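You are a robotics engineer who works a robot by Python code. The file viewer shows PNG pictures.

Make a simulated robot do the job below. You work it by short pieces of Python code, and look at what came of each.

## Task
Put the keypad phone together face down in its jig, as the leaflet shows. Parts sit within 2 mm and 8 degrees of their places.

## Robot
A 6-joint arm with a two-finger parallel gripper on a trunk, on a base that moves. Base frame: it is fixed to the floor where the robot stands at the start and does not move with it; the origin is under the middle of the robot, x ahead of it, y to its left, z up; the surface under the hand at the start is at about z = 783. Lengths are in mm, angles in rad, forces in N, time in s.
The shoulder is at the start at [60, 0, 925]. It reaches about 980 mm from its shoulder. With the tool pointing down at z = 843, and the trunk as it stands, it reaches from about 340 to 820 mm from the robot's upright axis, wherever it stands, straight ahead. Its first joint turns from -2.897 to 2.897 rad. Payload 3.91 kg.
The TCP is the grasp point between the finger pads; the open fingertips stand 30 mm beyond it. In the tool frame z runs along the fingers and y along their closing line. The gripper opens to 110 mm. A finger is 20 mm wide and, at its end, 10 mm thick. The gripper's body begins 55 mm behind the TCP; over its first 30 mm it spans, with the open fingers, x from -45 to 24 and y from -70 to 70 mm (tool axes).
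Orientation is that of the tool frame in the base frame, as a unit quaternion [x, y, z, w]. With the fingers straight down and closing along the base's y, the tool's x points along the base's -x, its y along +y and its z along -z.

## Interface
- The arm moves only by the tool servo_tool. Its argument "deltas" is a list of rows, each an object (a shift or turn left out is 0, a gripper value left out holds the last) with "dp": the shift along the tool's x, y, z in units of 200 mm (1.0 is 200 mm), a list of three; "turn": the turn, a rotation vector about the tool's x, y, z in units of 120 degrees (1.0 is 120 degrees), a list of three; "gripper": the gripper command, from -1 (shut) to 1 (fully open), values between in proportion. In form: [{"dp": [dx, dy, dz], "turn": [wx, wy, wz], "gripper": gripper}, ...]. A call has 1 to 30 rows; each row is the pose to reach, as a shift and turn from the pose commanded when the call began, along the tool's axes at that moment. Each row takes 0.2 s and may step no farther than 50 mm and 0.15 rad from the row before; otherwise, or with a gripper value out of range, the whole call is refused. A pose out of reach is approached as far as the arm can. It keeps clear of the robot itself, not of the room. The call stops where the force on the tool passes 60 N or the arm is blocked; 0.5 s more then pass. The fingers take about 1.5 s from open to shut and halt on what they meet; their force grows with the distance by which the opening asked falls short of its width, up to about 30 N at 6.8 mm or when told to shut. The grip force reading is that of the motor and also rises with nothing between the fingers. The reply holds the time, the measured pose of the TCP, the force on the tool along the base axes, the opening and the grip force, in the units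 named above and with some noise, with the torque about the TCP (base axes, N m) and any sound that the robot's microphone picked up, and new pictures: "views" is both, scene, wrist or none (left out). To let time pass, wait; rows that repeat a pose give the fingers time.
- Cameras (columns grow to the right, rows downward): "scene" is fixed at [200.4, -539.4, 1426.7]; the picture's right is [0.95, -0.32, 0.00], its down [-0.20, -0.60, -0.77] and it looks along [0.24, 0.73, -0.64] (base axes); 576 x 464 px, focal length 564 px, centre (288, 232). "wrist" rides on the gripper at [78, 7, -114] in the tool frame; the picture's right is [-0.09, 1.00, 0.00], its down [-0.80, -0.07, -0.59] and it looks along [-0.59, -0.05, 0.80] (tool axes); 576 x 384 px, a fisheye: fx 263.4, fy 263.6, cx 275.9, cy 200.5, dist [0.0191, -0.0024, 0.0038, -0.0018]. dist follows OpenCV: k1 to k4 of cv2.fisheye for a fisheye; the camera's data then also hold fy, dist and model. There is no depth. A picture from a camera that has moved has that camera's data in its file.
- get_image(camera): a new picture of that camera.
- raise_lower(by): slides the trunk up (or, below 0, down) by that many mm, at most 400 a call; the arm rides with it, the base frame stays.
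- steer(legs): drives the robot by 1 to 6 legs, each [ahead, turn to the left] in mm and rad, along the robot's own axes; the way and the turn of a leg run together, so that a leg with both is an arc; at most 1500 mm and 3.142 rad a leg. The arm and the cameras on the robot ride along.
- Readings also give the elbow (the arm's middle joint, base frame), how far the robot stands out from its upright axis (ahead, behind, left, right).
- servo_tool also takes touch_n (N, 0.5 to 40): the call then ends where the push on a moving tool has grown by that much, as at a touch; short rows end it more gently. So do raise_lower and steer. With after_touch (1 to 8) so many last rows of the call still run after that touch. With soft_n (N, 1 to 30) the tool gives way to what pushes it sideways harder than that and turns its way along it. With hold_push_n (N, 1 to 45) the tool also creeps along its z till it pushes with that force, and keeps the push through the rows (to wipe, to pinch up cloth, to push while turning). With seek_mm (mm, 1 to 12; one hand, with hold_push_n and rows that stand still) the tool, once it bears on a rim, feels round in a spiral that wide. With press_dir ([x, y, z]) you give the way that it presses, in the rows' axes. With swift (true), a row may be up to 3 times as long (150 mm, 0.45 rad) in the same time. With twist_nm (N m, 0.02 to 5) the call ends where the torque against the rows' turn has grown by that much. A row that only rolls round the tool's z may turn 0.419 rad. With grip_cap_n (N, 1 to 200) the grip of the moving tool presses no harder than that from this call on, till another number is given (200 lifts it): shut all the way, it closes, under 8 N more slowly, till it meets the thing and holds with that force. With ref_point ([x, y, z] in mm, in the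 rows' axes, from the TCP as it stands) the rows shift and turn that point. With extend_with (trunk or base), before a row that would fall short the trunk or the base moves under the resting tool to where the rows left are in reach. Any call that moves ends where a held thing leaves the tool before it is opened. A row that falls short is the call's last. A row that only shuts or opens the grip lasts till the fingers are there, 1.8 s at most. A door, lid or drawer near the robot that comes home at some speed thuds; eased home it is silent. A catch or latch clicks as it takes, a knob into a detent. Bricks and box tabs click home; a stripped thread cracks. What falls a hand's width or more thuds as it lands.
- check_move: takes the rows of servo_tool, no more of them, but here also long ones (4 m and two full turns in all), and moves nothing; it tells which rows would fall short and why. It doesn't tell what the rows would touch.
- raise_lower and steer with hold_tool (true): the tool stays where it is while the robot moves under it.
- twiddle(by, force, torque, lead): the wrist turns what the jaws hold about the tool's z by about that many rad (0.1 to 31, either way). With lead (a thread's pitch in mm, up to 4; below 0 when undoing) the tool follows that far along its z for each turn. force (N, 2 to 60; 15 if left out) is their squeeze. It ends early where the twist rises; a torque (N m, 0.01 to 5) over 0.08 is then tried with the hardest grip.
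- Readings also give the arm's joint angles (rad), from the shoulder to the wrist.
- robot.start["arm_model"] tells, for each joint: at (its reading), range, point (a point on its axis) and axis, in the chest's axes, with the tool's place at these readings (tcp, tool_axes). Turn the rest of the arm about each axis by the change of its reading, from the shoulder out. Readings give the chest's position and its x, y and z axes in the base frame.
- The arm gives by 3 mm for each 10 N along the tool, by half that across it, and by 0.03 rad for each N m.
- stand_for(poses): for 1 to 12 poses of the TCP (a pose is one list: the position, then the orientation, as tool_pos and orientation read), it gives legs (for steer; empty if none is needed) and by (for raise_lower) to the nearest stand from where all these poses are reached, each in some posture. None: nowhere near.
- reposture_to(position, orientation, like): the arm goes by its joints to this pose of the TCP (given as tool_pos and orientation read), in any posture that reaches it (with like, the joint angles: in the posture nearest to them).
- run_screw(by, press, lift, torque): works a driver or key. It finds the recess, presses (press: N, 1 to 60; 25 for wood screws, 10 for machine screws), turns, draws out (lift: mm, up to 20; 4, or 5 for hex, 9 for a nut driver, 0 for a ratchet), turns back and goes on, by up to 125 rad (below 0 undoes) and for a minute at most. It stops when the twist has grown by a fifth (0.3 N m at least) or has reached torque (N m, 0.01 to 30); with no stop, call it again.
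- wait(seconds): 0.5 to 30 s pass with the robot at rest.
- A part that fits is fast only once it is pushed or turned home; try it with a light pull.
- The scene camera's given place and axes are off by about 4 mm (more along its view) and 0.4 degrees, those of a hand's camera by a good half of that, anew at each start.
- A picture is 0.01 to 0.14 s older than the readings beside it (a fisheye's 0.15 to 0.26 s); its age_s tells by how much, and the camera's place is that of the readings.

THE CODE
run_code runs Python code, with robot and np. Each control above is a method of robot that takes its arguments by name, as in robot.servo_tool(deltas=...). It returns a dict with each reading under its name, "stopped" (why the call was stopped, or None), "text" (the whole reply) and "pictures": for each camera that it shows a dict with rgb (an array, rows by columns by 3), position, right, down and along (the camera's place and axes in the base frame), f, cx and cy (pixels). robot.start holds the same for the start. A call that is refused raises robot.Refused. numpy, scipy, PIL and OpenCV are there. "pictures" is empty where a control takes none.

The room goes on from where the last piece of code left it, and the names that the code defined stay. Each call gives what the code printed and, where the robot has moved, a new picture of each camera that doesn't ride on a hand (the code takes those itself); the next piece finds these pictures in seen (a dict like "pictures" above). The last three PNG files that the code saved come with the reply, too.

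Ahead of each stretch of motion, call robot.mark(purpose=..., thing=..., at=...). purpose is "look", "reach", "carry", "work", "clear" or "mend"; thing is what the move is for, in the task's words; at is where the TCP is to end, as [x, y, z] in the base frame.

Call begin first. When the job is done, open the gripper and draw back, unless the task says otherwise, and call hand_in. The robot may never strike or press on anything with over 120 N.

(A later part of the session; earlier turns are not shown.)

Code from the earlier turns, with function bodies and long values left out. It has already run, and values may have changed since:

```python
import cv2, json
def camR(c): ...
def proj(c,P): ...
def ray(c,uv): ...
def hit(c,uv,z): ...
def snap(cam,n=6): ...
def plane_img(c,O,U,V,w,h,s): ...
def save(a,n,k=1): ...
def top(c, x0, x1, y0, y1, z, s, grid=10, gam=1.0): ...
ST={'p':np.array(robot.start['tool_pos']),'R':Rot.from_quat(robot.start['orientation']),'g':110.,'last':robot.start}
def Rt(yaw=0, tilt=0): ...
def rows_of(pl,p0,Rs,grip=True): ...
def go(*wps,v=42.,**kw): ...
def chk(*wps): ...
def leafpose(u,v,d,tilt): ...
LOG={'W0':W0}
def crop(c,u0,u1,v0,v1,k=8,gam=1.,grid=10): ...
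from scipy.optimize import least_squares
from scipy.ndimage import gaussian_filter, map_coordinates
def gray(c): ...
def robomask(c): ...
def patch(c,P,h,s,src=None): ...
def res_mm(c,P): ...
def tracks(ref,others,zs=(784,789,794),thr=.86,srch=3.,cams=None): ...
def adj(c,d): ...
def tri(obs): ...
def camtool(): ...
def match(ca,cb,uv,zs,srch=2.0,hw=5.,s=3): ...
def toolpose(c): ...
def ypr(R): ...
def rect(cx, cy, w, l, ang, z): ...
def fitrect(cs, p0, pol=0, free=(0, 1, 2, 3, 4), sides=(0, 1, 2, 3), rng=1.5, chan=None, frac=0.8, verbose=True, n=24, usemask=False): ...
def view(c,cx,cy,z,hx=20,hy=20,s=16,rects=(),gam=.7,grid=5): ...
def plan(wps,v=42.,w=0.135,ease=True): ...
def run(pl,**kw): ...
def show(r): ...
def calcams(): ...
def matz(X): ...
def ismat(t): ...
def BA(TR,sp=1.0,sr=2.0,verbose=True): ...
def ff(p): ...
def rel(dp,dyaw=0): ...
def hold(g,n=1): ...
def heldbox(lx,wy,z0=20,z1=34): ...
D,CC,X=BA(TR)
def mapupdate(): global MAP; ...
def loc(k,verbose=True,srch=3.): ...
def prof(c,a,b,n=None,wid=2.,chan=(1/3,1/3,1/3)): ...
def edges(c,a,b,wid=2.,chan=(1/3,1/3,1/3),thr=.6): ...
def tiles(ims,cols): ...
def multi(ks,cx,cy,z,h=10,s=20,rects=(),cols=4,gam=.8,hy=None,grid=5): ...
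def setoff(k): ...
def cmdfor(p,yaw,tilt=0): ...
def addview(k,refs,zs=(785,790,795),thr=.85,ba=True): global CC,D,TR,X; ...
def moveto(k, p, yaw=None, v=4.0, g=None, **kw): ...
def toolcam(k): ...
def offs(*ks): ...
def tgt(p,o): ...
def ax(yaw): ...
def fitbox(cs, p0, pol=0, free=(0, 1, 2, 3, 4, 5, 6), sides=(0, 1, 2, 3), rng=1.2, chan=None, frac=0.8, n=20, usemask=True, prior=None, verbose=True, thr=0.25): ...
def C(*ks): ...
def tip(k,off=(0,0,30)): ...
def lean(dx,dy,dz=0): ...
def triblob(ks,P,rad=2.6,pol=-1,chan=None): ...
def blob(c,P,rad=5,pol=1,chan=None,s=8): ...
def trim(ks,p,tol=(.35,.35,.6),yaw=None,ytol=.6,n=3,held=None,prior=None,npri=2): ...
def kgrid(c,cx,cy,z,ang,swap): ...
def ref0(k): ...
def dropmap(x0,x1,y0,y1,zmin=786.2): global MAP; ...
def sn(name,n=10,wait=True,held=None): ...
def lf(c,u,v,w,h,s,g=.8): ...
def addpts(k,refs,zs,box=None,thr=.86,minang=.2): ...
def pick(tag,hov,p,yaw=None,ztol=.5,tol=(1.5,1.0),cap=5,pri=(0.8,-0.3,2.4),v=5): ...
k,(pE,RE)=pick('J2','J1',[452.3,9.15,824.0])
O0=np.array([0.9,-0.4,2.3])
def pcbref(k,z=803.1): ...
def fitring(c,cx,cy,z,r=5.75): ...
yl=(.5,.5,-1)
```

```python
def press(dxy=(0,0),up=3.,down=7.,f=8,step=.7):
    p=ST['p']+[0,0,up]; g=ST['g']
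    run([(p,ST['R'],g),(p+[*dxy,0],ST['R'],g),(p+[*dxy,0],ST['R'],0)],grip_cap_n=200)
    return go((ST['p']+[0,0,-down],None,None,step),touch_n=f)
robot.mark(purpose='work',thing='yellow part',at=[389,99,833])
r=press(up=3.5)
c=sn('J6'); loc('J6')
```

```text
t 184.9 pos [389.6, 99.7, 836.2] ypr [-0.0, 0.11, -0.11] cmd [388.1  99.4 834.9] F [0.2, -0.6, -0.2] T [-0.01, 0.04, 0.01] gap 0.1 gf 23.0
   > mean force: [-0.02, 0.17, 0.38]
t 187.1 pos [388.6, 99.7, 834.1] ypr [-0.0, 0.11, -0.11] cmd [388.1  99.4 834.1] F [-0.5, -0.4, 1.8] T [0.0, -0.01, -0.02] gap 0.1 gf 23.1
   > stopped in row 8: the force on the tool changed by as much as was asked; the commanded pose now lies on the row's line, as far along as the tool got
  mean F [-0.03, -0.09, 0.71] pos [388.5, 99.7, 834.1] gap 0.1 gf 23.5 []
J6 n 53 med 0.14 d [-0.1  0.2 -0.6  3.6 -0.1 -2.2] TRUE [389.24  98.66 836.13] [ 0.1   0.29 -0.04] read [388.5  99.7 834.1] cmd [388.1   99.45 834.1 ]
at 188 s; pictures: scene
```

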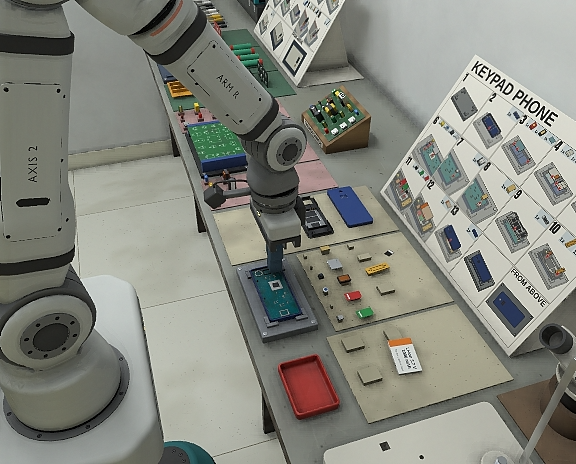

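```python
robot.mark(purpose='reach',thing='camera module',at=[458,77.5,815])
o=np.array([0.9,-0.3,2.4])
go((ST['p']+[0,0,8],None,0,8),([448,80,842],Rt(1),14),(tgt([458,77.3,830],o),Rt(1.5),14,12),grip_cap_n=200)
c=sn('K1'); loc('K1')
ks=['K1','G1','C6','B6','I8','D1','J1','C1']
cm=fitbox(C('K1','G1','C6','B6','I8','D1'),(460.5,77.6,8.5,8.5,2,788,3),pol=-1,frac=.5,n=6,prior=[9,9,9,9,9,9,9],usemask=False)
print(triblob(['K1','G1','C6','B6','I8','D1'],[460.5,77.5,791],3,1,(-1,0,1)))
save(multi(ks,460.5,77.5,788,h=8,s=22,rects=[cm[:6]],grid=2,gam=.5),'b.png')
```

```text
t 188.9 pos [458.0, 77.4, 827.6] ypr [1.38, 0.0, -0.11] cmd [457.1  77.6 827.6] F [0.8, 0.5, -0.5] T [-0.01, -0.02, 0.01] gap 14.1 gf 0.1
  mean F [0.09, -0.3, -0.13] pos [458.2, 77.3, 827.5] gap 14.1 gf 0.0 []
K1 n 99 med 0.22 d [-0.6  0.7  1.2 -0.7 -0.5 -0.4] TRUE [457.33  77.53 830.02] [ 1.53 -0.04  0.01] read [458.2  77.3 827.5] cmd [457.1  77.6 827.6]
box [460.57, 76.38, 8.48, 8.48, 2.45, 788.78, 3.43] {(0, 0): (6, -0.05), (0, 1): (6, 0.17), (0, 2): (6, -0.0), (0, 3): (6, -0.16), (1, 0): (6, 0.05), (1, 1): (6, 0.01), (1, 2): (6, -0.01), (1, 3): (6, 0.06), (2, 0): (6, 0.1), (2, 1): (6, -0.13), (2, 2): (6, -0.06), (2, 3): (6, -0.05), (3, 0): (6, -0.15), (3, 1): (6, 0.02), (3, 2): (6, -0.11), (3, 3): (6, 0.1), (4, 0): (6, -0.05), (4, 1): (6, -0.03), (4, 2): (6, 0.03), (4, 3): (6, -0.01), (5, 0): (6, -0.1), (5, 1): (6, 0.17), (5, 2): (6, 0.22), (5, 3): (6, -0.06)}
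[460.5327328   76.36308173 791.61695676]
at 189 s; pictures: scene, b.png
```

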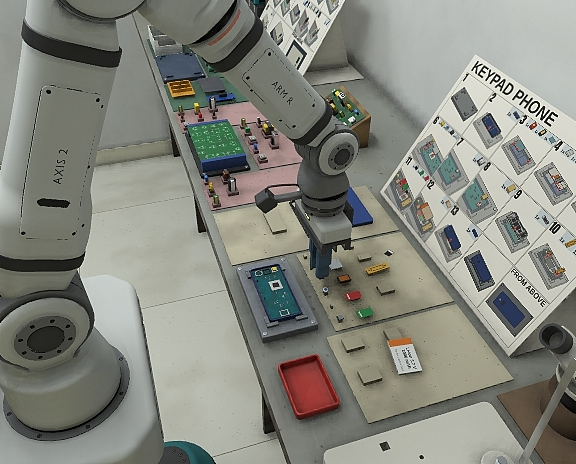

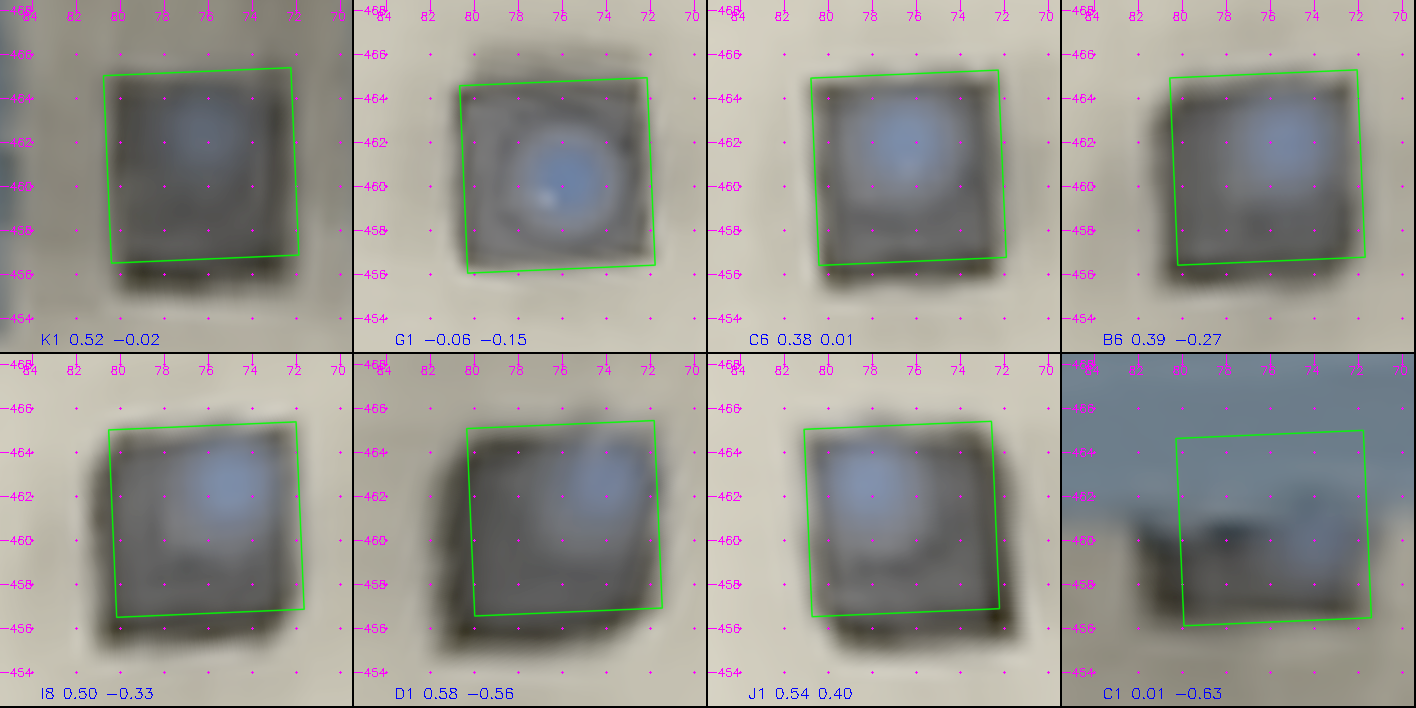

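```python
dropmap(454,467,70,83,786)
k,(pE,RE)=pick('K2','K1',[458.2,76.27,816.9],2.4,ztol=.55)
print(blob(CC['K2b'],[460.5,76.4,791.6],3,1,(-1,0,1)))
if 6.5<ST['last']['finger_gap']<9:
    robot.mark(purpose='carry',thing='camera module',at=[372.8,98,833])
    O0=np.array([1.0,-0.35,2.2])
    go((ST['p']+[0,0,18],None,None,18),([385,96,845],Rt(0)),(tgt([372.8,97.95,838.5],O0),Rt(0),None,10))
    c=sn('K3',held=(14,8)); loc('K3'); pcbref('K3')
    for k in('K2b','K3'): print(blob(toolcam(k),[0,-2.3,791.6-pE[2]],3,1,(-1,0,1)).round(2))
    for k in('I9','J0','J1','J3'): fitrect([CC[k]],(375.1,97.9,11,11,0,803.3),pol=-1,rng=.7,n=8,frac=.6)
    save(np.hstack([view(CC['K3'],374,92,803.7,26,22,16,grid=2),view(toolcam('K3'),0,-2,788.7-pE[2],13,10,32,grid=2)]),'a.png')
```

```text
dropped 11
t 190.3 pos [457.4, 77.1, 813.4] ypr [2.29, -0.23, -0.12] cmd [457.8  76.4 814.5] F [-0.1, 0.2, -0.2] T [-0.02, -0.01, -0.01] gap 14.1 gf 0.1
  mean F [0.03, 0.07, 0.01] pos [457.2, 77.2, 813.7] gap 14.1 gf 0.1 []
K2a n 85 med 0.23 d [ 0.2 -1.   0.7 -0.2  0.1 -1.3] TRUE [458.5   76.62 817.07] [ 2.36 -0.06 -0.01] read [457.2  77.2 813.7] cmd [457.78  76.41 814.49]
err [-0.3  -0.35 -0.17] K2a
t 192.2 pos [459.3, 74.8, 813.0] ypr [2.29, -0.23, -0.12] cmd [457.8  76.4 814.5] F [0.3, 0.6, 1.0] T [-0.04, 0.0, 0.04] gap 7.2 gf 21.4
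   > mean force: [0.12, -0.14, -0.06]
  mean F [-0.01, 0.27, -0.03] pos [459.3, 74.8, 813.0] gap 7.2 gf 20.3 []
K2b n 82 med 0.24 d [-0.3 -0.1  0.9  0.5  0.7 -0.5] TRUE [458.45  75.75 816.5 ] [ 2.34 -0.08 -0.  ] read [459.3  74.8 813. ] cmd [457.78  76.41 814.49]
[460.52533365  75.75916432 791.6       ]
t 194.2 pos [374.1, 96.7, 836.3] ypr [0.23, 0.11, 0.0] cmd [371.8  98.3 836.3] F [-0.2, 0.0, 0.2] T [0.01, -0.02, 0.01] gap 7.2 gf 21.1
  mean F [0.24, 0.11, 0.16] pos [374.2, 96.5, 836.3] gap 7.2 gf 21.1 []
K3 n 35 med 0.13 d [-1.2  0.2  0.1  0.6  0.6  0.6] TRUE [373.42  96.6  838.34] [0.25 0.19 0.16] read [374.2  96.5 836.3] cmd [371.8  98.3 836.3]
K3 [('ring', [361.56, 98.11, 5.65]), ('base', [380.1, 65.22, 18.2, 20.09])]
[ -0.07  -2.03 -24.9 ]
[  0.22  -2.05 -24.9 ]
rect [375.24  98.15  10.82  10.95   0.14 803.3 ] n [8, 8, 8, 8] res [-0.01, 0.0, 0.0, -0.0] mad 0.09
rect [375.12  97.88  10.75  10.93   0.15 803.3 ] n [8, 8, 8, 8] res [0.01, -0.01, -0.02, 0.03] mad 0.08
rect [375.2   97.5   10.42  11.28  -0.05 803.3 ] n [8, 8, 8, 8] res [-0.01, 0.01, 0.02, -0.0] mad 0.09
rect [375.    97.78  11.19  11.25  -1.58 803.3 ] n [8, 1, 8, 8] res [-0.02, 0.0, -0.01, -0.01] mad 0.06
at 195 s; pictures: scene, a.png
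```

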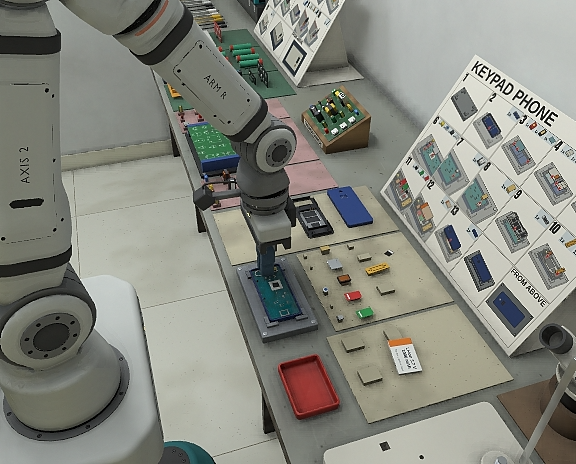

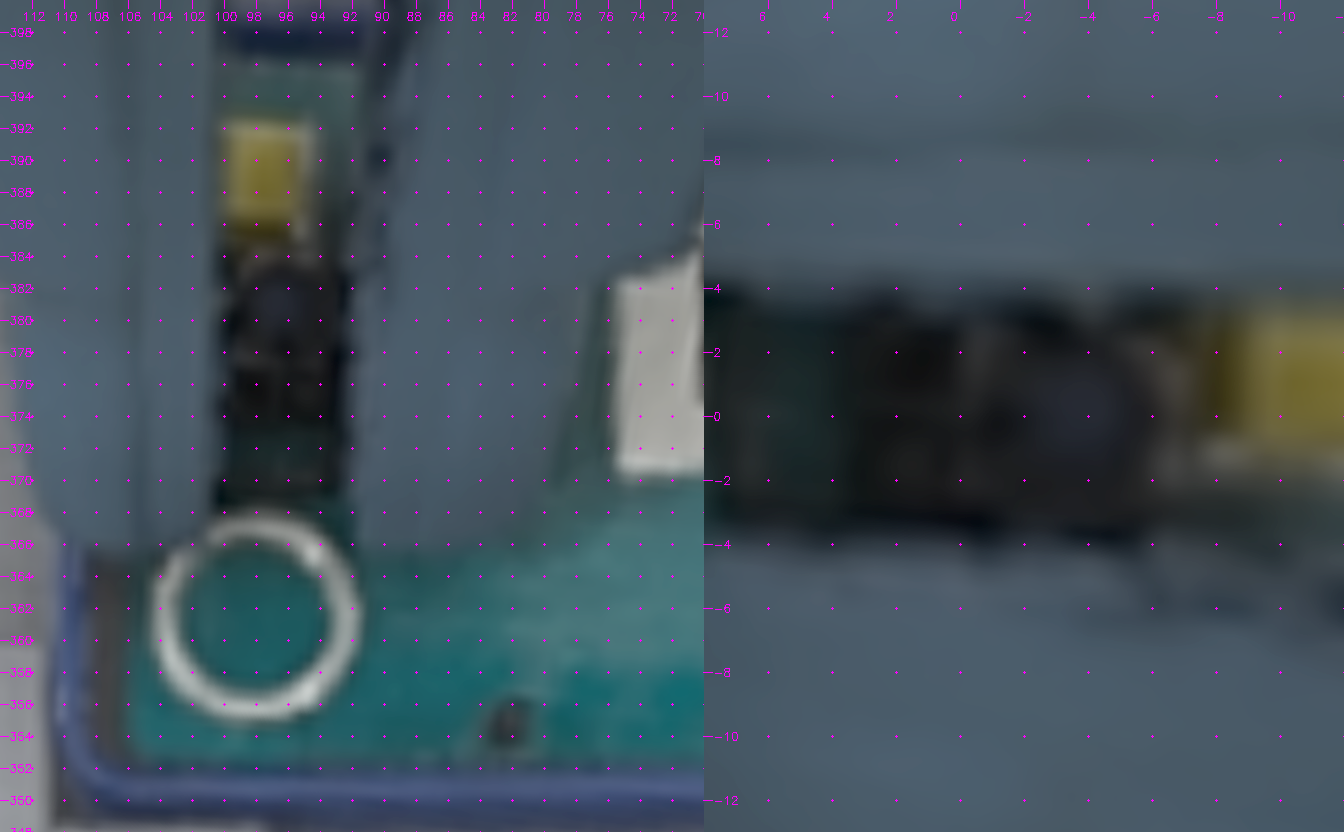

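```python
import inspect
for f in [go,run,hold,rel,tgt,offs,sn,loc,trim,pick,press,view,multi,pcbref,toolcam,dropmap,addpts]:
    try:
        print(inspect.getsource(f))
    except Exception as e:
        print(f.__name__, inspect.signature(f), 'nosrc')
print(ST['p'],ST['g'])
```

```text
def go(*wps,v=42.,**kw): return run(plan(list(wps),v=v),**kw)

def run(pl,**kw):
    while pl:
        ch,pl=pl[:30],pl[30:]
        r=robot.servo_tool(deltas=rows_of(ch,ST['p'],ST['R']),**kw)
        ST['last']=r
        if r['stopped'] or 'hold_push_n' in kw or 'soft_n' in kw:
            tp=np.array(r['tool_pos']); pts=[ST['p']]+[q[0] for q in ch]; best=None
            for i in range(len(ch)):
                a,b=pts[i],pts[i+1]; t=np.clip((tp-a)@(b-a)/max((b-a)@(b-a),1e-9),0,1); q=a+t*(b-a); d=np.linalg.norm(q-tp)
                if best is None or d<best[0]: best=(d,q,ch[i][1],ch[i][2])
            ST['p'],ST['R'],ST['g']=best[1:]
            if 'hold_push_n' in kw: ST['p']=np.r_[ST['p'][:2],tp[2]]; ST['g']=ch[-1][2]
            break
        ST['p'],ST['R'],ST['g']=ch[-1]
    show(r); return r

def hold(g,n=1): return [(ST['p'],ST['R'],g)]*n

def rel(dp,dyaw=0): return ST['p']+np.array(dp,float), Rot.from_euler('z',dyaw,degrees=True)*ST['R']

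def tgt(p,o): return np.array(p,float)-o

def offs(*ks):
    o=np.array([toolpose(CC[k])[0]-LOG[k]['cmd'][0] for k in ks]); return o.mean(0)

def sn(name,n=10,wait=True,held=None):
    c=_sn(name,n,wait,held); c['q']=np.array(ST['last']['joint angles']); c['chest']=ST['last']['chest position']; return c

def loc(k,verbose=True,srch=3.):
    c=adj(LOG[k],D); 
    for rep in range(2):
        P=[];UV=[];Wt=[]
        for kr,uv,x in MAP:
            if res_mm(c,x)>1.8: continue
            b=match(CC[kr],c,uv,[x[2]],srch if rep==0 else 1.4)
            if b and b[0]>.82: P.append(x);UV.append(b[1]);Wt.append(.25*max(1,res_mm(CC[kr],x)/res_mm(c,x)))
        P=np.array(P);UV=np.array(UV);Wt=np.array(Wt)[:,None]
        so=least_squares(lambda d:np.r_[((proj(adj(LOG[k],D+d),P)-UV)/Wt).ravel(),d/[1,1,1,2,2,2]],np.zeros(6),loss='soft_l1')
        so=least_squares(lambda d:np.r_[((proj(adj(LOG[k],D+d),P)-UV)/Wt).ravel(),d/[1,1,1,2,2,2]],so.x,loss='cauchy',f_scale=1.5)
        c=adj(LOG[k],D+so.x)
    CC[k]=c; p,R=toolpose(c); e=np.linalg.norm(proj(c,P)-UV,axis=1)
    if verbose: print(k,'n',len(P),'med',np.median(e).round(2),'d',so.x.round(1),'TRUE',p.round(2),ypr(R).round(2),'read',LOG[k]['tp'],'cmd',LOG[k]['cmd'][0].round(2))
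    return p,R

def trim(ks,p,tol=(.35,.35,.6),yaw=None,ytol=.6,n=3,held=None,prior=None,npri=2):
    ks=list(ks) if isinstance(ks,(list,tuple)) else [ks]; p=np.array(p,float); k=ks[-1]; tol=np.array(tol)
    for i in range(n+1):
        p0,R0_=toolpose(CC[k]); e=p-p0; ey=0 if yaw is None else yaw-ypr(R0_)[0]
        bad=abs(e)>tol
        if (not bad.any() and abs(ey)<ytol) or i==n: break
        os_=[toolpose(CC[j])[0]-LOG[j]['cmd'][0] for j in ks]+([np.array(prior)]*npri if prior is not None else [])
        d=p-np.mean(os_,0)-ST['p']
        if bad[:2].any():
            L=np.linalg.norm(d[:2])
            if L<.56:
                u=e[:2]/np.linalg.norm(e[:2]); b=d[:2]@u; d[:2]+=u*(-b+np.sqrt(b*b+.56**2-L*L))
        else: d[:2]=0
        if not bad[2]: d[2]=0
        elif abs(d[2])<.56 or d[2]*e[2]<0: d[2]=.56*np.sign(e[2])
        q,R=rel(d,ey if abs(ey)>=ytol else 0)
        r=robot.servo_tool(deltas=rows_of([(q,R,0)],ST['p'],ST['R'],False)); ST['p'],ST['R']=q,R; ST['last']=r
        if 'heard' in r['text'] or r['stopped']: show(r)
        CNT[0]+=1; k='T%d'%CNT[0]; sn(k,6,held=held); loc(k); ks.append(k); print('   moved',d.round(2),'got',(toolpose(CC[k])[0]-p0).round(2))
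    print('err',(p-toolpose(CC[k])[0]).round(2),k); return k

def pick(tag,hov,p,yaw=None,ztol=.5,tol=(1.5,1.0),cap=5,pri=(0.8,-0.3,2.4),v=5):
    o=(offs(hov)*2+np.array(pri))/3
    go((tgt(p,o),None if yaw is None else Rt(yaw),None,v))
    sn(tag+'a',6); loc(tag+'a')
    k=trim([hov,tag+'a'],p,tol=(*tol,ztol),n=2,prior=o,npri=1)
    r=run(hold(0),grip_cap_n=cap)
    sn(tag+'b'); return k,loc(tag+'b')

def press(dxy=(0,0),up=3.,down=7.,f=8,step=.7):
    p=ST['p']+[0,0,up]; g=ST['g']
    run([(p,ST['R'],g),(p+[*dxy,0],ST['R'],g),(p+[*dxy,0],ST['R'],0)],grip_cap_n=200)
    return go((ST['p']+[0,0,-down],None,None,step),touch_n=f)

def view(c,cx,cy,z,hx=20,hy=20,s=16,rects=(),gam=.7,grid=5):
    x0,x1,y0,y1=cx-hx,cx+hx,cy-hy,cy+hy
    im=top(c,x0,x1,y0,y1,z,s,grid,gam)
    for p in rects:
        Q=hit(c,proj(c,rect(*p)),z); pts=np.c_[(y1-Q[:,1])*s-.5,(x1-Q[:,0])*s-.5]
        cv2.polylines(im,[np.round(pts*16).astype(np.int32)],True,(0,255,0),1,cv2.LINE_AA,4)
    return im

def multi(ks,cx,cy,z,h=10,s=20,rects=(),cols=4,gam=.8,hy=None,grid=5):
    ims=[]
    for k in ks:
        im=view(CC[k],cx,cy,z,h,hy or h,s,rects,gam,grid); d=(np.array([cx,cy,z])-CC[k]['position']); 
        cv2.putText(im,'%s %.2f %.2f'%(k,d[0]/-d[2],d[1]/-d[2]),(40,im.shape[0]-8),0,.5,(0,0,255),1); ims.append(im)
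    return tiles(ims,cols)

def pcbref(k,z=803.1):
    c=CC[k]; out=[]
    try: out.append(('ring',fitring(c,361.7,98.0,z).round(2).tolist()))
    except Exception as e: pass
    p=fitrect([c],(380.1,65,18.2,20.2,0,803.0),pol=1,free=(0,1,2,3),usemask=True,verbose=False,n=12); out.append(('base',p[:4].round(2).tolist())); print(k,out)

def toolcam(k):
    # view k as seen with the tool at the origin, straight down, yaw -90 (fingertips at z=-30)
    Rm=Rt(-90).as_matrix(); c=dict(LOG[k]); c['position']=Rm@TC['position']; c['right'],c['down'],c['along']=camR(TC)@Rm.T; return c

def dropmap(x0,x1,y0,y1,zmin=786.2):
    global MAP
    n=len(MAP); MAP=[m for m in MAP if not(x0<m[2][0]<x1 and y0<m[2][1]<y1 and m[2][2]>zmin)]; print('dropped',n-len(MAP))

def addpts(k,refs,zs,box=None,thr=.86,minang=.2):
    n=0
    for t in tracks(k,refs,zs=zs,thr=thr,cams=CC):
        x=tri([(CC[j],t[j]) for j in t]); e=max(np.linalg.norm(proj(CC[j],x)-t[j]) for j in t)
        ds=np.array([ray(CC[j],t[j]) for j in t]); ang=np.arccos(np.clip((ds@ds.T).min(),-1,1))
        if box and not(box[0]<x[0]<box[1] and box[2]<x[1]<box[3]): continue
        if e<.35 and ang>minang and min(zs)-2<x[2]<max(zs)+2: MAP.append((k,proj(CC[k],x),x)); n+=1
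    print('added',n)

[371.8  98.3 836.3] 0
at 195 s; pictures: none, as the robot has not moved
```

```python
robot.mark(purpose="carry",thing="camera",at=[373.15,98.05,834.5])
k=trim(['K3'],[373.15,98.05,837.5],tol=(.35,.35,1.2),prior=O0,held=(14,8),n=2)
pcbref(k)
save(multi([k],375,98,803.7,16,16,rects=[(375.15,97.95,9,9,0,803.7)],cols=1),'a.png',1)
from PIL import Image
Image.fromarray(LOG[k]['rgb']).resize((1152,768)).save('b.png')
```

```text
mean F [0.18, 0.19, 0.18] pos [373.4, 97.2, 836.4] gap 7.2 gf 20.7 []
T26 n 34 med 0.15 d [ 0.1  0.5 -0.2  1.2  1.7 -2.1] TRUE [372.95  97.76 838.43] [0.27 0.29 0.14] read [373.4  97.2 836.4] cmd [371.94  98.85 836.3 ]
   moved [0.14 0.55 0.  ] got [-0.47  1.16  0.09]
err [ 0.2   0.29 -0.93] T26
T26 [('ring', [361.73, 97.99, 5.74]), ('base', [380.24, 65.09, 18.13, 20.16])]
Traceback (most recent call last):
  File "code100", line 6, in <module>
    Image.fromarray(LOG[k]['rgb']).resize((1152,768)).save('b.png')
    ~~~~~~~~~~~~~~~^^^^^^^^^^^^^^^
TypeError: Cannot handle this data type: (1, 1, 3), <f4
at 196 s; pictures: scene, a.png
```

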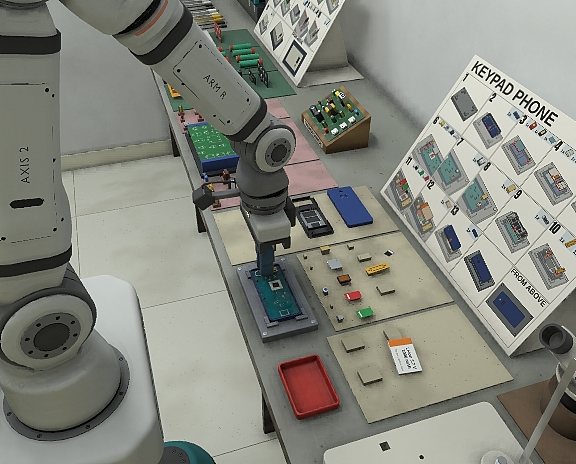

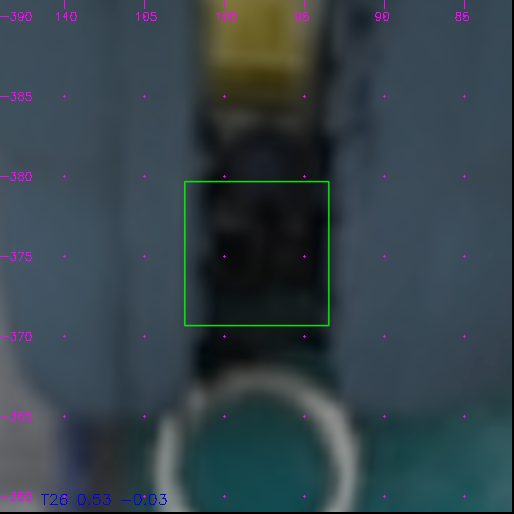

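```python
r=go((ST['p']+[0.15,0.15,-5.2],None,None,.7),touch_n=4)
sn('K4',8,held=(14,8)); loc('K4'); pcbref('K4'); print(ST['p'])
```

```text
t 197.9 pos [373.6, 97.8, 832.4] ypr [0.23, 0.11, 0.0] cmd [372.1  99.  832.4] F [0.6, 0.3, 1.2] T [-0.03, 0.01, 0.0] gap 7.2 gf 20.8
   > stopped in row 8: the force on the tool changed by as much as was asked; the commanded pose now lies on the row's line, as far along as the tool got
  mean F [0.29, -0.48, 1.08] pos [373.6, 97.8, 832.4] gap 7.2 gf 21.2 []
K4 n 33 med 0.12 d [-0.7 -0.7  0.8  1.   1.3  0.2] TRUE [372.9   98.46 834.32] [0.27 0.28 0.09] read [373.6  97.8 832.4] cmd [372.06  98.96 832.39]
K4 [('ring', [361.96, 98.08, 5.9]), ('base', [380.25, 65.08, 18.13, 20.16])]
[372.05764264  98.96345969 832.38907026]
at 198 s; pictures: scene
```

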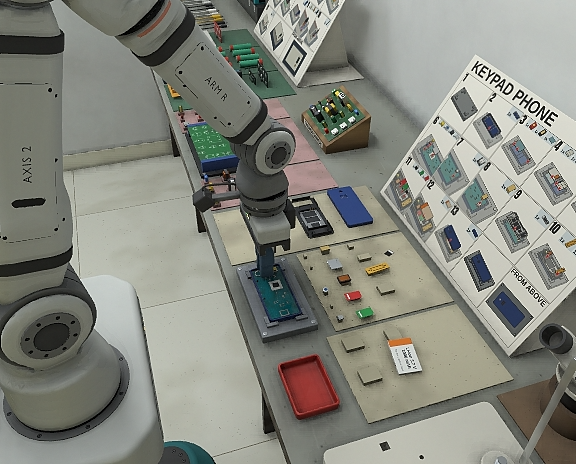

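```python
robot.mark(purpose="clear",thing="camera",at=[373,98.4,841])
p=ST['p']+[0,0,.6]
run([(p,ST['R'],11.5),(p,ST['R'],11.5),(p+[0,0,3],ST['R'],13),(p+[0,0,8],ST['R'],14)],grip_cap_n=200)
sn('K5',10); loc('K5'); pcbref('K5')
save(multi(['K5'],377,98,803.7,16,22,cols=1,gam=.5),'a.png',1)
```

```text
t 200.1 pos [373.2, 98.5, 839.0] ypr [0.23, 0.23, 0.0] cmd [372.1  99.  841. ] F [0.6, -0.6, -0.4] T [-0.02, 0.01, 0.01] gap 16.5 gf 0.0
  mean F [0.43, 0.28, -0.15] pos [373.3, 98.6, 838.8] gap 13.3 gf 0.1 []
K5 n 36 med 0.12 d [-0.2  1.2  0.3  0.8  0.3 -1.3] TRUE [372.93  98.43 841.65] [0.29 0.23 0.09] read [373.3  98.6 838.8] cmd [372.06  98.96 840.99]
K5 [('ring', [361.77, 98.04, 5.74]), ('base', [380.21, 65.12, 18.14, 20.14])]
at 201 s; pictures: scene, a.png
```

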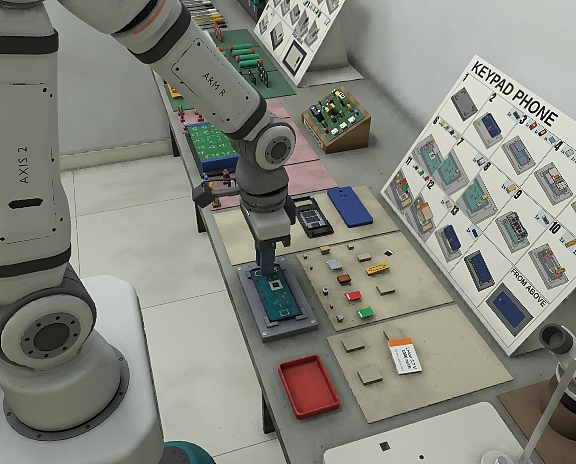

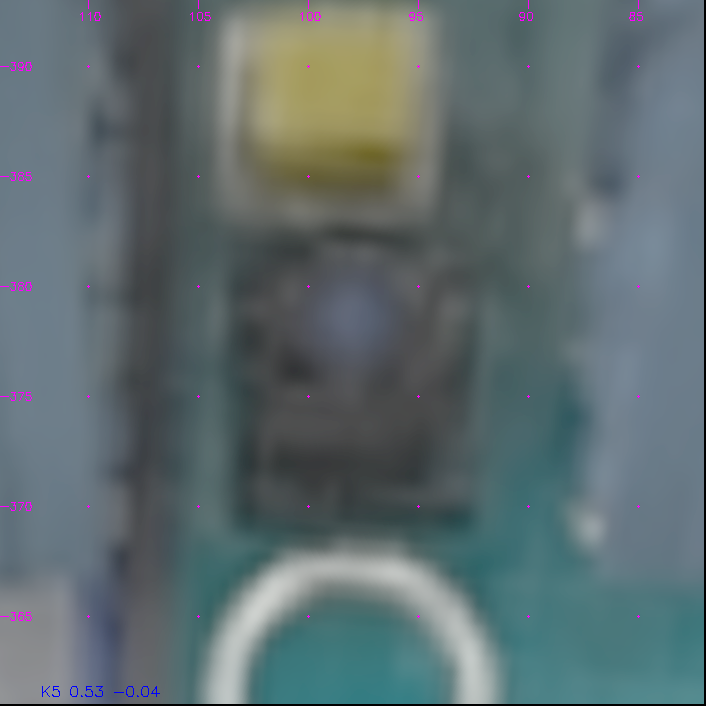

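```python
print(blob(CC['K5'],np.array([375.1,98.1,809.5]),2.5,1,2) if True else '')
robot.mark(purpose="work",thing="camera",at=[373.5,98.2,838.5])
p=ST['p']+[0,0,1.2]
run([(p,ST['R'],14),(p,ST['R'],0)],grip_cap_n=200)
r=go((ST['p']+[0,0,-7],None,None,.6),touch_n=8)
print(r['text'][-300:])
sn('K6',6); loc('K6')
```

```text
Traceback (most recent call last):
  File "code103", line 1, in <module>
    print(blob(CC['K5'],np.array([375.1,98.1,809.5]),2.5,1,2) if True else '')
          ~~~~^^^^^^^^^^^^^^^^^^^^^^^^^^^^^^^^^^^^^^^^^^^^^^^
  File "code70", line 4, in blob
    img=(c['rgb'].mean(2) if chan is None else c['rgb']@np.array(chan,float)).astype(np.float32)
                                               ~~~~~~~~^~~~~~~~~~~~~~~~~~~~~
ValueError: matmul: Input operand 1 does not have enough dimensions (has 0, gufunc core with signature (n?,k),(k,m?)->(n?,m?) requires 1)
at 201 s; pictures: none, as the robot has not moved
```

```python
robot.mark(purpose="work",thing="camera",at=[373.5,98.2,838.5])
p=ST['p']+[0,0,1.2]
run([(p,ST['R'],14),(p,ST['R'],0)],grip_cap_n=200)
r=go((ST['p']+[0,0,-7],None,None,.6),touch_n=8)
print(r['text'][-300:])
sn('K6',6); loc('K6')
```

```text
t 201.3 pos [373.7, 98.1, 841.7] ypr [0.23, 0.23, 0.0] cmd [372.1  99.  842.2] F [-0.3, 0.0, 0.9] T [0.0, -0.02, 0.0] gap 0.1 gf 20.7
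t 203.9 pos [371.5, 100.8, 836.7] ypr [0.23, 0.11, 0.0] cmd [372.1  99.  835.2] F [-0.9, -0.3, 6.3] T [-0.01, 0.0, -0.01] gap 0.1 gf 21.1
   > heard: snap
ow a turn about the tool's z of: [2.618, -3.316]
trunk travel left (down, up): [-350.0, 260.0]
robot x, y, heading: [0.2, 1.6, -0.004]
stands out: [430.0, 260.0, 263.0, 263.0]
chest position: [-0.2, 0.3, 925.7]
chest axes: [[1.0, 0.0, 0.0003], [0.0, 1.0, 0.0001], [-0.0003, -0.0001, 1.0]]
heard: snap
  mean F [-0.55, -0.23, 5.85] pos [371.6, 100.8, 836.7] gap 0.1 gf 20.8 []
K6 n 35 med 0.15 d [-0.8 -0.4 -0.2  1.8  0.1 -0.4] TRUE [373.39  99.12 839.16] [0.28 0.31 0.09] read [371.6 100.8 836.7] cmd [372.06  98.96 835.19]
at 205 s; pictures: scene
```

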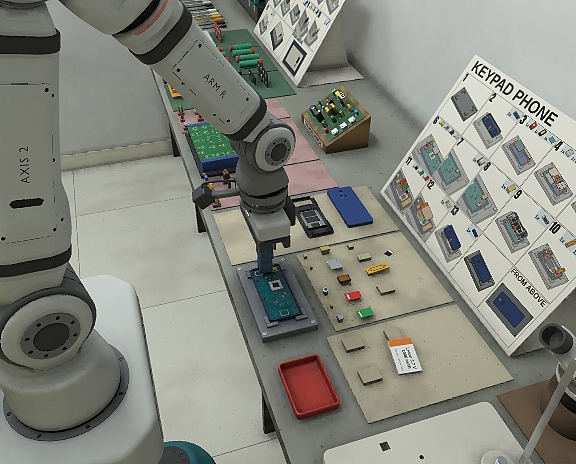

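```python
print(list(CC.keys()))
ks=[k for k in CC if k in LOG and 0<proj(CC[k],np.array([454.3,39,795]))[0]<575 and 0<proj(CC[k],np.array([454.3,39,795]))[1]<383]
ks=sorted(ks,key=lambda k:res_mm(CC[k],np.array([454.3,39,795])))
print([(k,round(res_mm(CC[k],np.array([454.3,39,795])),2)) for k in ks[:30]])
save(multi(ks[:16],454.3,39,795,10,14,cols=4),'a.png',1)
```

```text
['A1', 'A3', 'A4', 'B1', 'B2', 'B6', 'C1', 'S1', 'W0', 'C2', 'B5', 'C3', 'C4', 'C5', 'C6', 'C7', 'C8', 'C9', 'T1', 'T2', 'T3', 'T4', 'C10', 'D1', 'D2', 'D3', 'D4', 'D5', 'T5', 'T6', 'D6', 'E1', 'E2', 'T7', 'E3', 'E4', 'E5', 'E6', 'T8', 'T9', 'T10', 'E7', 'F1', 'F2', 'T11', 'F3', 'F4', 'F5', 'T12', 'T13', 'T14', 'T15', 'T16', 'F6', 'F7', 'F8', 'G1', 'G2', 'G3', 'G4', 'G5', 'G6', 'G7', 'H1', 'H2', 'H3', 'H4', 'H5', 'T17', 'T18', 'T19', 'H6', 'H7', 'I0', 'I1', 'I2', 'I3', 'I4', 'I5', 'T20', 'T21', 'T22', 'T23', 'T24', 'I6', 'I7', 'I8', 'I9', 'J0', 'J1', 'J2a', 'T25', 'J2b', 'J3', 'J4', 'J5', 'J6', 'K1', 'K2a', 'K2b', 'K3', 'T26', 'K4', 'K5', 'K6']
[('G3', np.float64(0.6)), ('G2', np.float64(0.6)), ('G1', np.float64(0.63)), ('T2', np.float64(0.67)), ('T4', np.float64(0.67)), ('T3', np.float64(0.67)), ('C9', np.float64(0.67)), ('C10', np.float64(0.67)), ('C7', np.float64(0.67)), ('C8', np.float64(0.67)), ('T1', np.float64(0.67)), ('K2b', np.float64(0.69)), ('K2a', np.float64(0.69)), ('J2b', np.float64(0.71)), ('J2a', np.float64(0.71)), ('T25', np.float64(0.71)), ('C6', np.float64(0.72)), ('J1', np.float64(0.73)), ('K1', np.float64(0.73)), ('I9', np.float64(0.84)), ('B5', np.float64(0.86)), ('B6', np.float64(0.87)), ('I6', np.float64(0.88)), ('T23', np.float64(0.88)), ('I8', np.float64(0.88)), ('I7', np.float64(0.88)), ('T20', np.float64(0.88)), ('T21', np.float64(0.88)), ('T24', np.float64(0.88)), ('T22',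 np.float64(0.88))]
at 205 s; pictures: a.png
```

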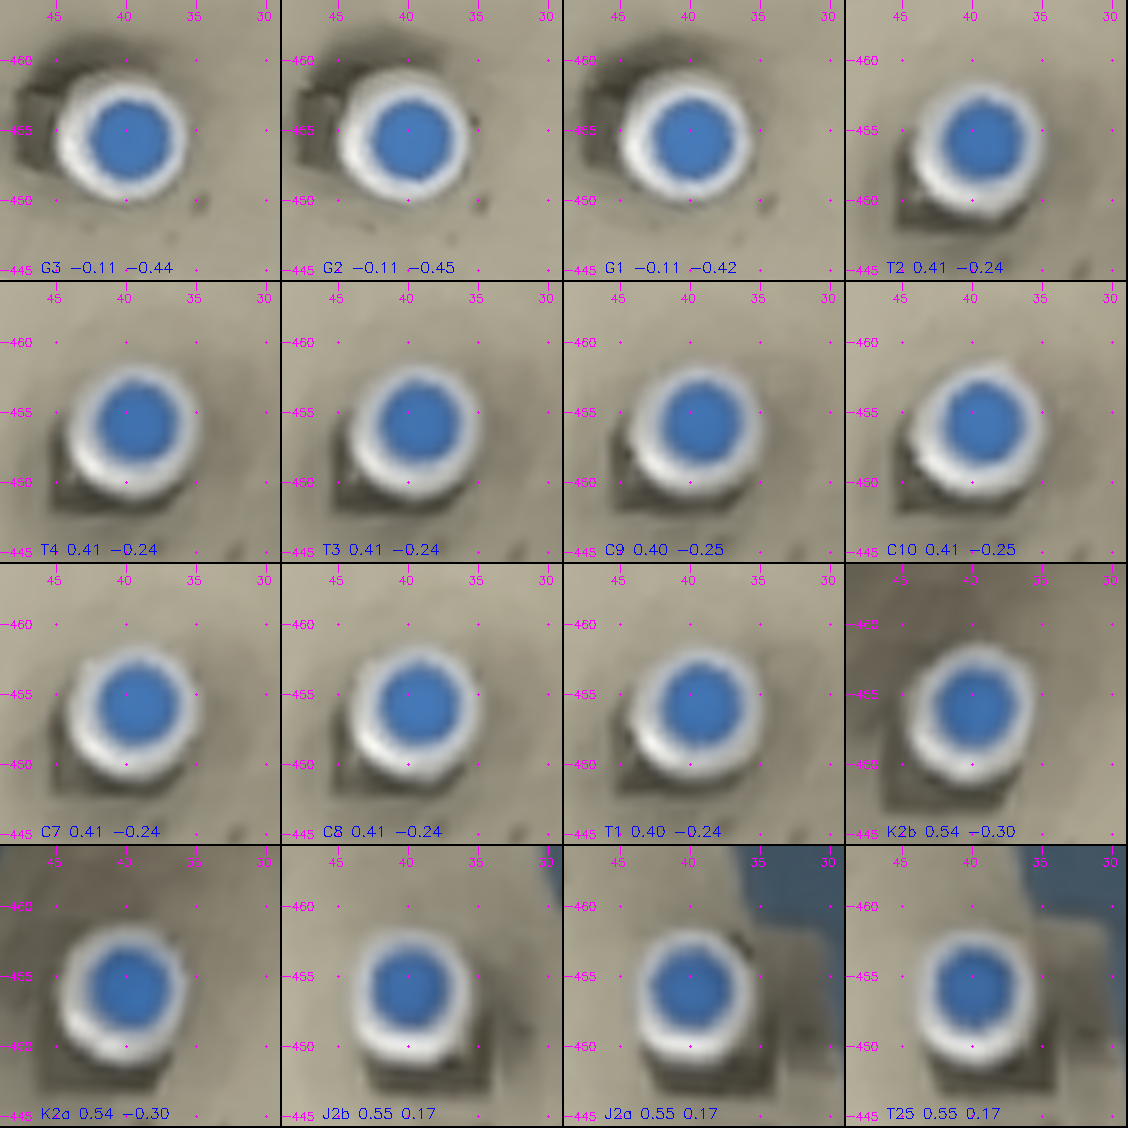

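```python
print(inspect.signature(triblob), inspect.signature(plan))
try: print(triblob(['G1','G3','C9','T2','K2b','J2b','J1','K1'],np.array([454.2,39.5,795.]),4.,-1,(1,0,-1)))
except Exception as e: print(e)
dropmap(445,464,30,49)
ya=-20; ux=np.array([np.cos(np.radians(ya)),np.sin(np.radians(ya)),0]); uy=np.array([-ux[1],ux[0],0])
M=np.array([454.2,39.6,0]); pk=M-5*ux
robot.mark(purpose="reach",thing="motor",at=[pk[0],pk[1],823.6])
r=go((ST['p']+[0,0,10],None,0,20),([400,80,850],Rt(-8),18),(tgt([pk[0],pk[1],834],np.array(O0)),Rt(ya),18),grip_cap_n=200)
sn('L1'); loc('L1')
save(multi(['L1'],454.2,39.6,795,18,18,cols=1),'a.png',1)
```

```text
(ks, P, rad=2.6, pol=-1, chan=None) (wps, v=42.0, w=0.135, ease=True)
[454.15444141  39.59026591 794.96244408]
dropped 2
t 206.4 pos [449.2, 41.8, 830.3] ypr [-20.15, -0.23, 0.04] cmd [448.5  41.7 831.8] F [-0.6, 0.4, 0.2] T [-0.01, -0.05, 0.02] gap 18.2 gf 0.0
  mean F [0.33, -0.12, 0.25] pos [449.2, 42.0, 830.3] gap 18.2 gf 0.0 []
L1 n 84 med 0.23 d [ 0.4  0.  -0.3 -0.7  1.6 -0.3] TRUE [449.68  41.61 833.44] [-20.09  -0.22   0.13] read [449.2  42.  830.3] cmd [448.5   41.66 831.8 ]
at 207 s; pictures: scene, a.png
```

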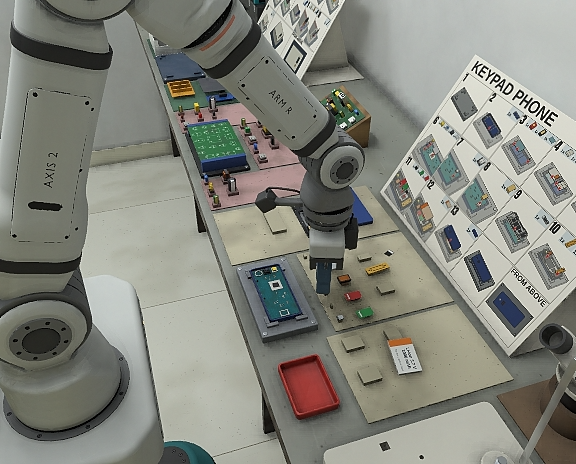

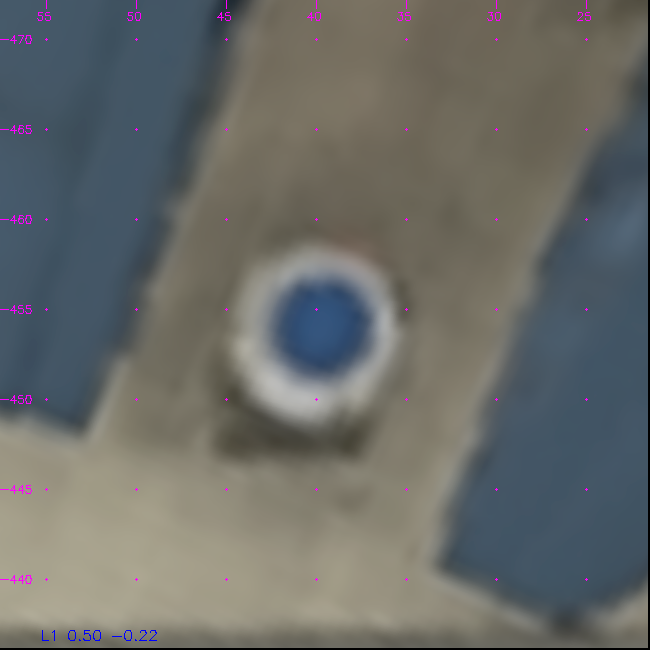

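```python
k,(p,R)=pick('L2','L1',[pk[0],pk[1],823.5],ztol=.4,tol=(1.2,1.0))
print(p)
save(multi([k,'L2b'],454.2,39.6,795,12,22,cols=2),'a.png',1)
```

```text
t 207.8 pos [448.5, 41.2, 821.2] ypr [-20.15, -0.34, 0.06] cmd [448.4  41.4 821.6] F [0.1, -1.1, -0.2] T [0.0, -0.01, 0.01] gap 18.2 gf 0.2
  mean F [0.15, -0.31, -0.43] pos [448.6, 41.2, 821.2] gap 18.2 gf 0.0 []
L2a n 76 med 0.23 d [ 0.7  0.1  0.5 -2.6 -0.1 -2. ] TRUE [448.41  41.08 823.52] [-20.07  -0.25   0.08] read [448.6  41.2 821.2] cmd [448.45  41.45 821.61]
err [ 1.1   0.23 -0.02] L2a
t 209.5 pos [448.7, 40.9, 819.7] ypr [-20.15, -0.34, 0.06] cmd [448.4  41.4 821.6] F [0.7, -0.2, 0.0] T [-0.02, 0.02, 0.0] gap 9.4 gf 4.1
   > mean force: [-0.09, 0.34, -0.25]
  mean F [-0.01, -0.17, -0.14] pos [448.6, 40.9, 819.7] gap 9.4 gf 3.8 []
L2b n 79 med 0.25 d [ 0.7 -0.2  0.5 -3.7  0.5 -1.6] TRUE [448.67  41.16 822.91] [-20.05  -0.31   0.1 ] read [448.6  40.9 819.7] cmd [448.45  41.45 821.61]
[448.66784648  41.16185855 822.90776003]
at 210 s; pictures: scene, a.png
```

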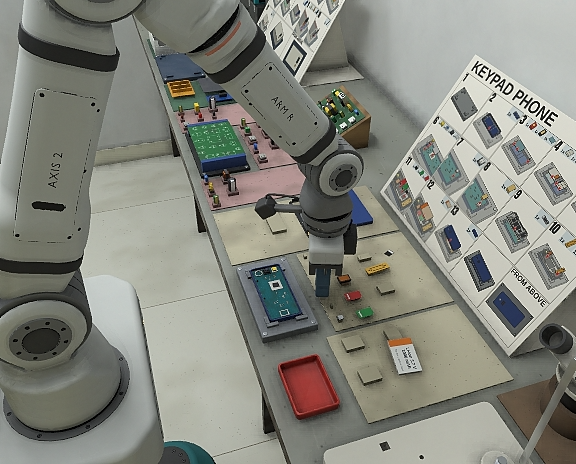

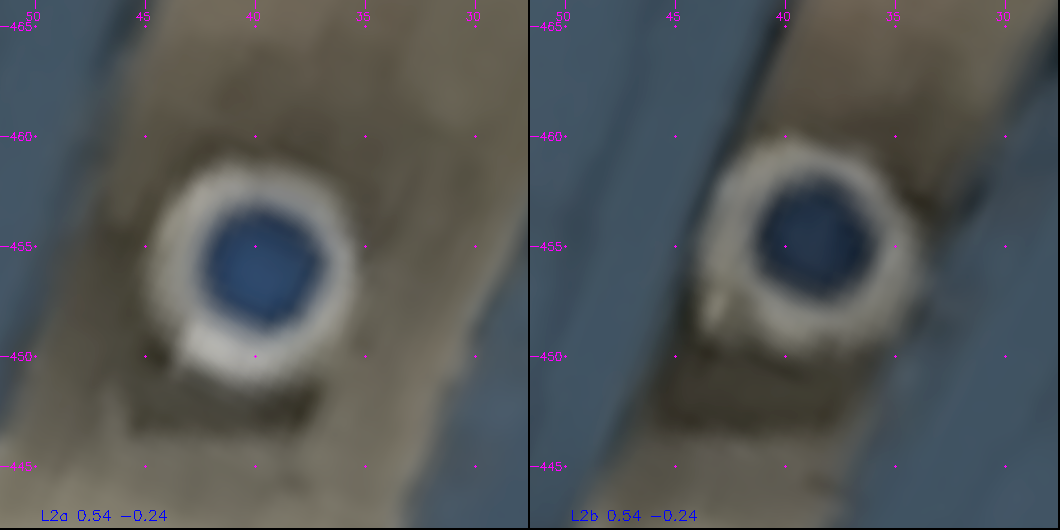

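```python
def st(c,cx,cy,z,h,s,lo,hi):
    im=view(c,cx,cy,z,h,h,s,gam=1.,grid=5).astype(np.float32)
    return np.clip((im-lo)/(hi-lo)*255,0,255).astype(np.uint8)
sn('L2c',16); loc('L2c')
save(tiles([st(CC[k],454.2,39.6,795,9,22,30,210) for k in ['G3','L1','L2a','L2b','L2c','J2b']],3),'a.png',1)
```

```text
mean F [-0.09, -0.34, 0.06] pos [448.7, 40.9, 819.8] gap 9.4 gf 3.8 []
L2c n 81 med 0.26 d [ 0.7 -0.2  0.5 -3.9  0.6 -1.6] TRUE [448.67  41.17 822.92] [-20.05  -0.32   0.11] read [448.7  40.9 819.8] cmd [448.45  41.45 821.61]
at 211 s; pictures: scene, a.png
```

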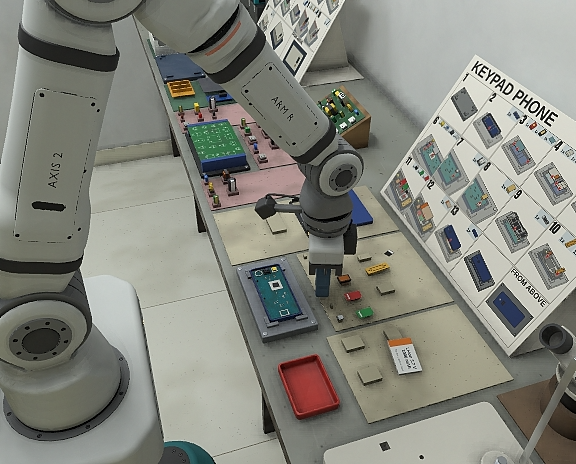

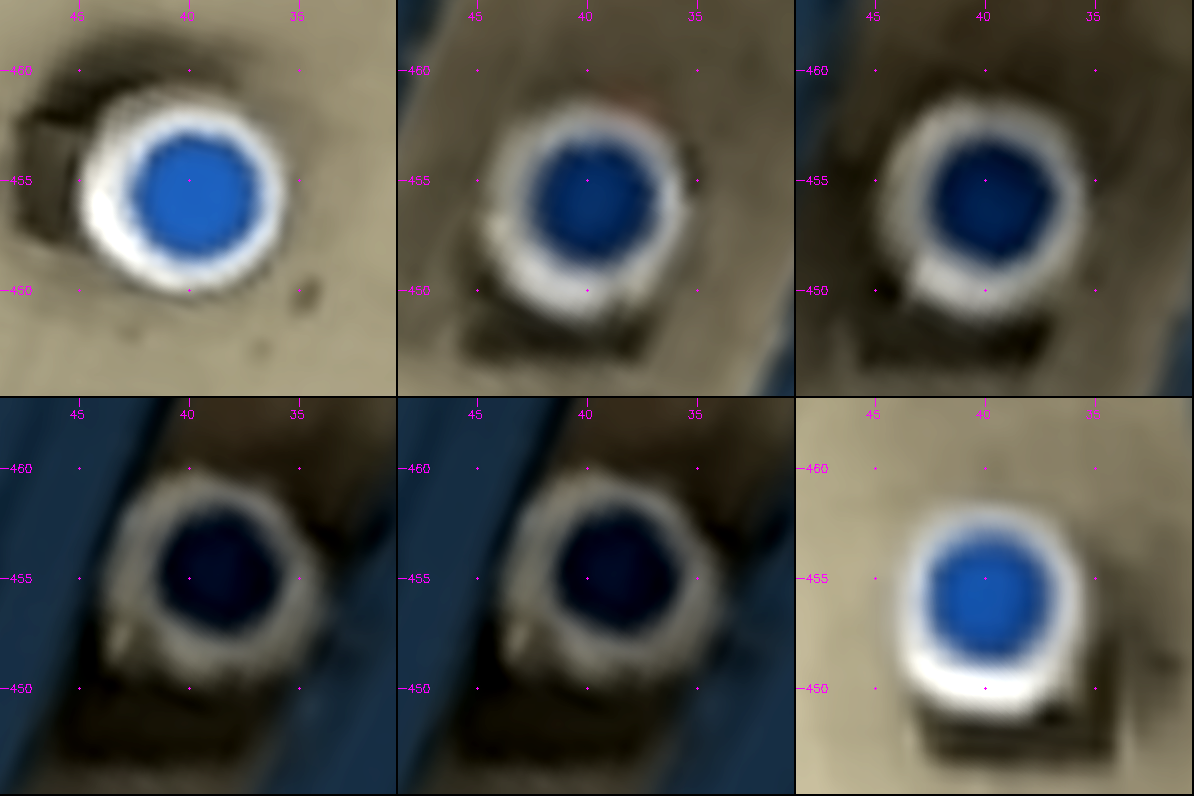

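```python
def mom(c,cx,cy,z,h=4.6,s=20,ch=(-1,0,1),fr=.5):
    xs=np.linspace(cx-h,cx+h,int(2*h*s)); ys=np.linspace(cy-h,cy+h,int(2*h*s)); X,Y=np.meshgrid(xs,ys,indexing='ij')
    uv=proj(c,np.c_[X.ravel(),Y.ravel(),np.full(X.size,z)]).astype(np.float32)
    g=(c['rgb'].astype(np.float32)@np.array(ch,np.float32))
    im=cv2.remap(g,uv[:,0].reshape(X.shape),uv[:,1].reshape(X.shape),cv2.INTER_CUBIC)
    r=np.hypot(X-cx,Y-cy); lo=np.median(im[(r>3.4)&(r<4.)]); hi=np.median(im[r<1.5])
    m=((im-lo)/(hi-lo)>fr)&(r<3.9); P=np.c_[X[m],Y[m]]; w,v=np.linalg.eigh(np.cov(P.T))
    return P.mean(0).round(2),(4*np.sqrt(w)).round(2),np.degrees(np.arctan2(v[1,1],v[0,1])).round(0)
for k,cx,cy in [('G3',454.2,39.7),('J2b',454.1,39.7),('L1',454.1,39.7),('L2a',454.1,39.7),('L2b',455.2,38.6),('L2c',455.2,38.6)]:
    print(k,mom(CC[k],cx,cy,795,ch=(-1,0,0)),mom(CC[k],cx,cy,795))
```

```text
G3 (array([454.27,  39.68]), array([5.75, 5.81]), np.float64(106.0)) (array([454.24,  39.69]), array([5.44, 5.52]), np.float64(84.0))
J2b (array([454.11,  39.78]), array([5.56, 5.8 ]), np.float64(-174.0)) (array([454.12,  39.88]), array([5.14, 5.32]), np.float64(-179.0))
L1 (array([453.98,  39.7 ]), array([5.58, 5.69]), np.float64(130.0)) (array([454.07,  39.68]), array([4.96, 5.34]), np.float64(147.0))
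L2a (array([454.06,  39.68]), array([5.61, 5.68]), np.float64(51.0)) (array([453.91,  39.69]), array([5.12, 5.21]), np.float64(-151.0))
L2b (array([455.26,  38.62]), array([5.48, 5.7 ]), np.float64(51.0)) (array([455.33,  38.62]), array([4.98, 5.14]), np.float64(-147.0))
L2c (array([455.27,  38.62]), array([5.47, 5.7 ]), np.float64(48.0)) (array([455.35,  38.62]), array([5.01, 5.13]), np.float64(-150.0))
at 211 s; pictures: none, as the robot has not moved
```

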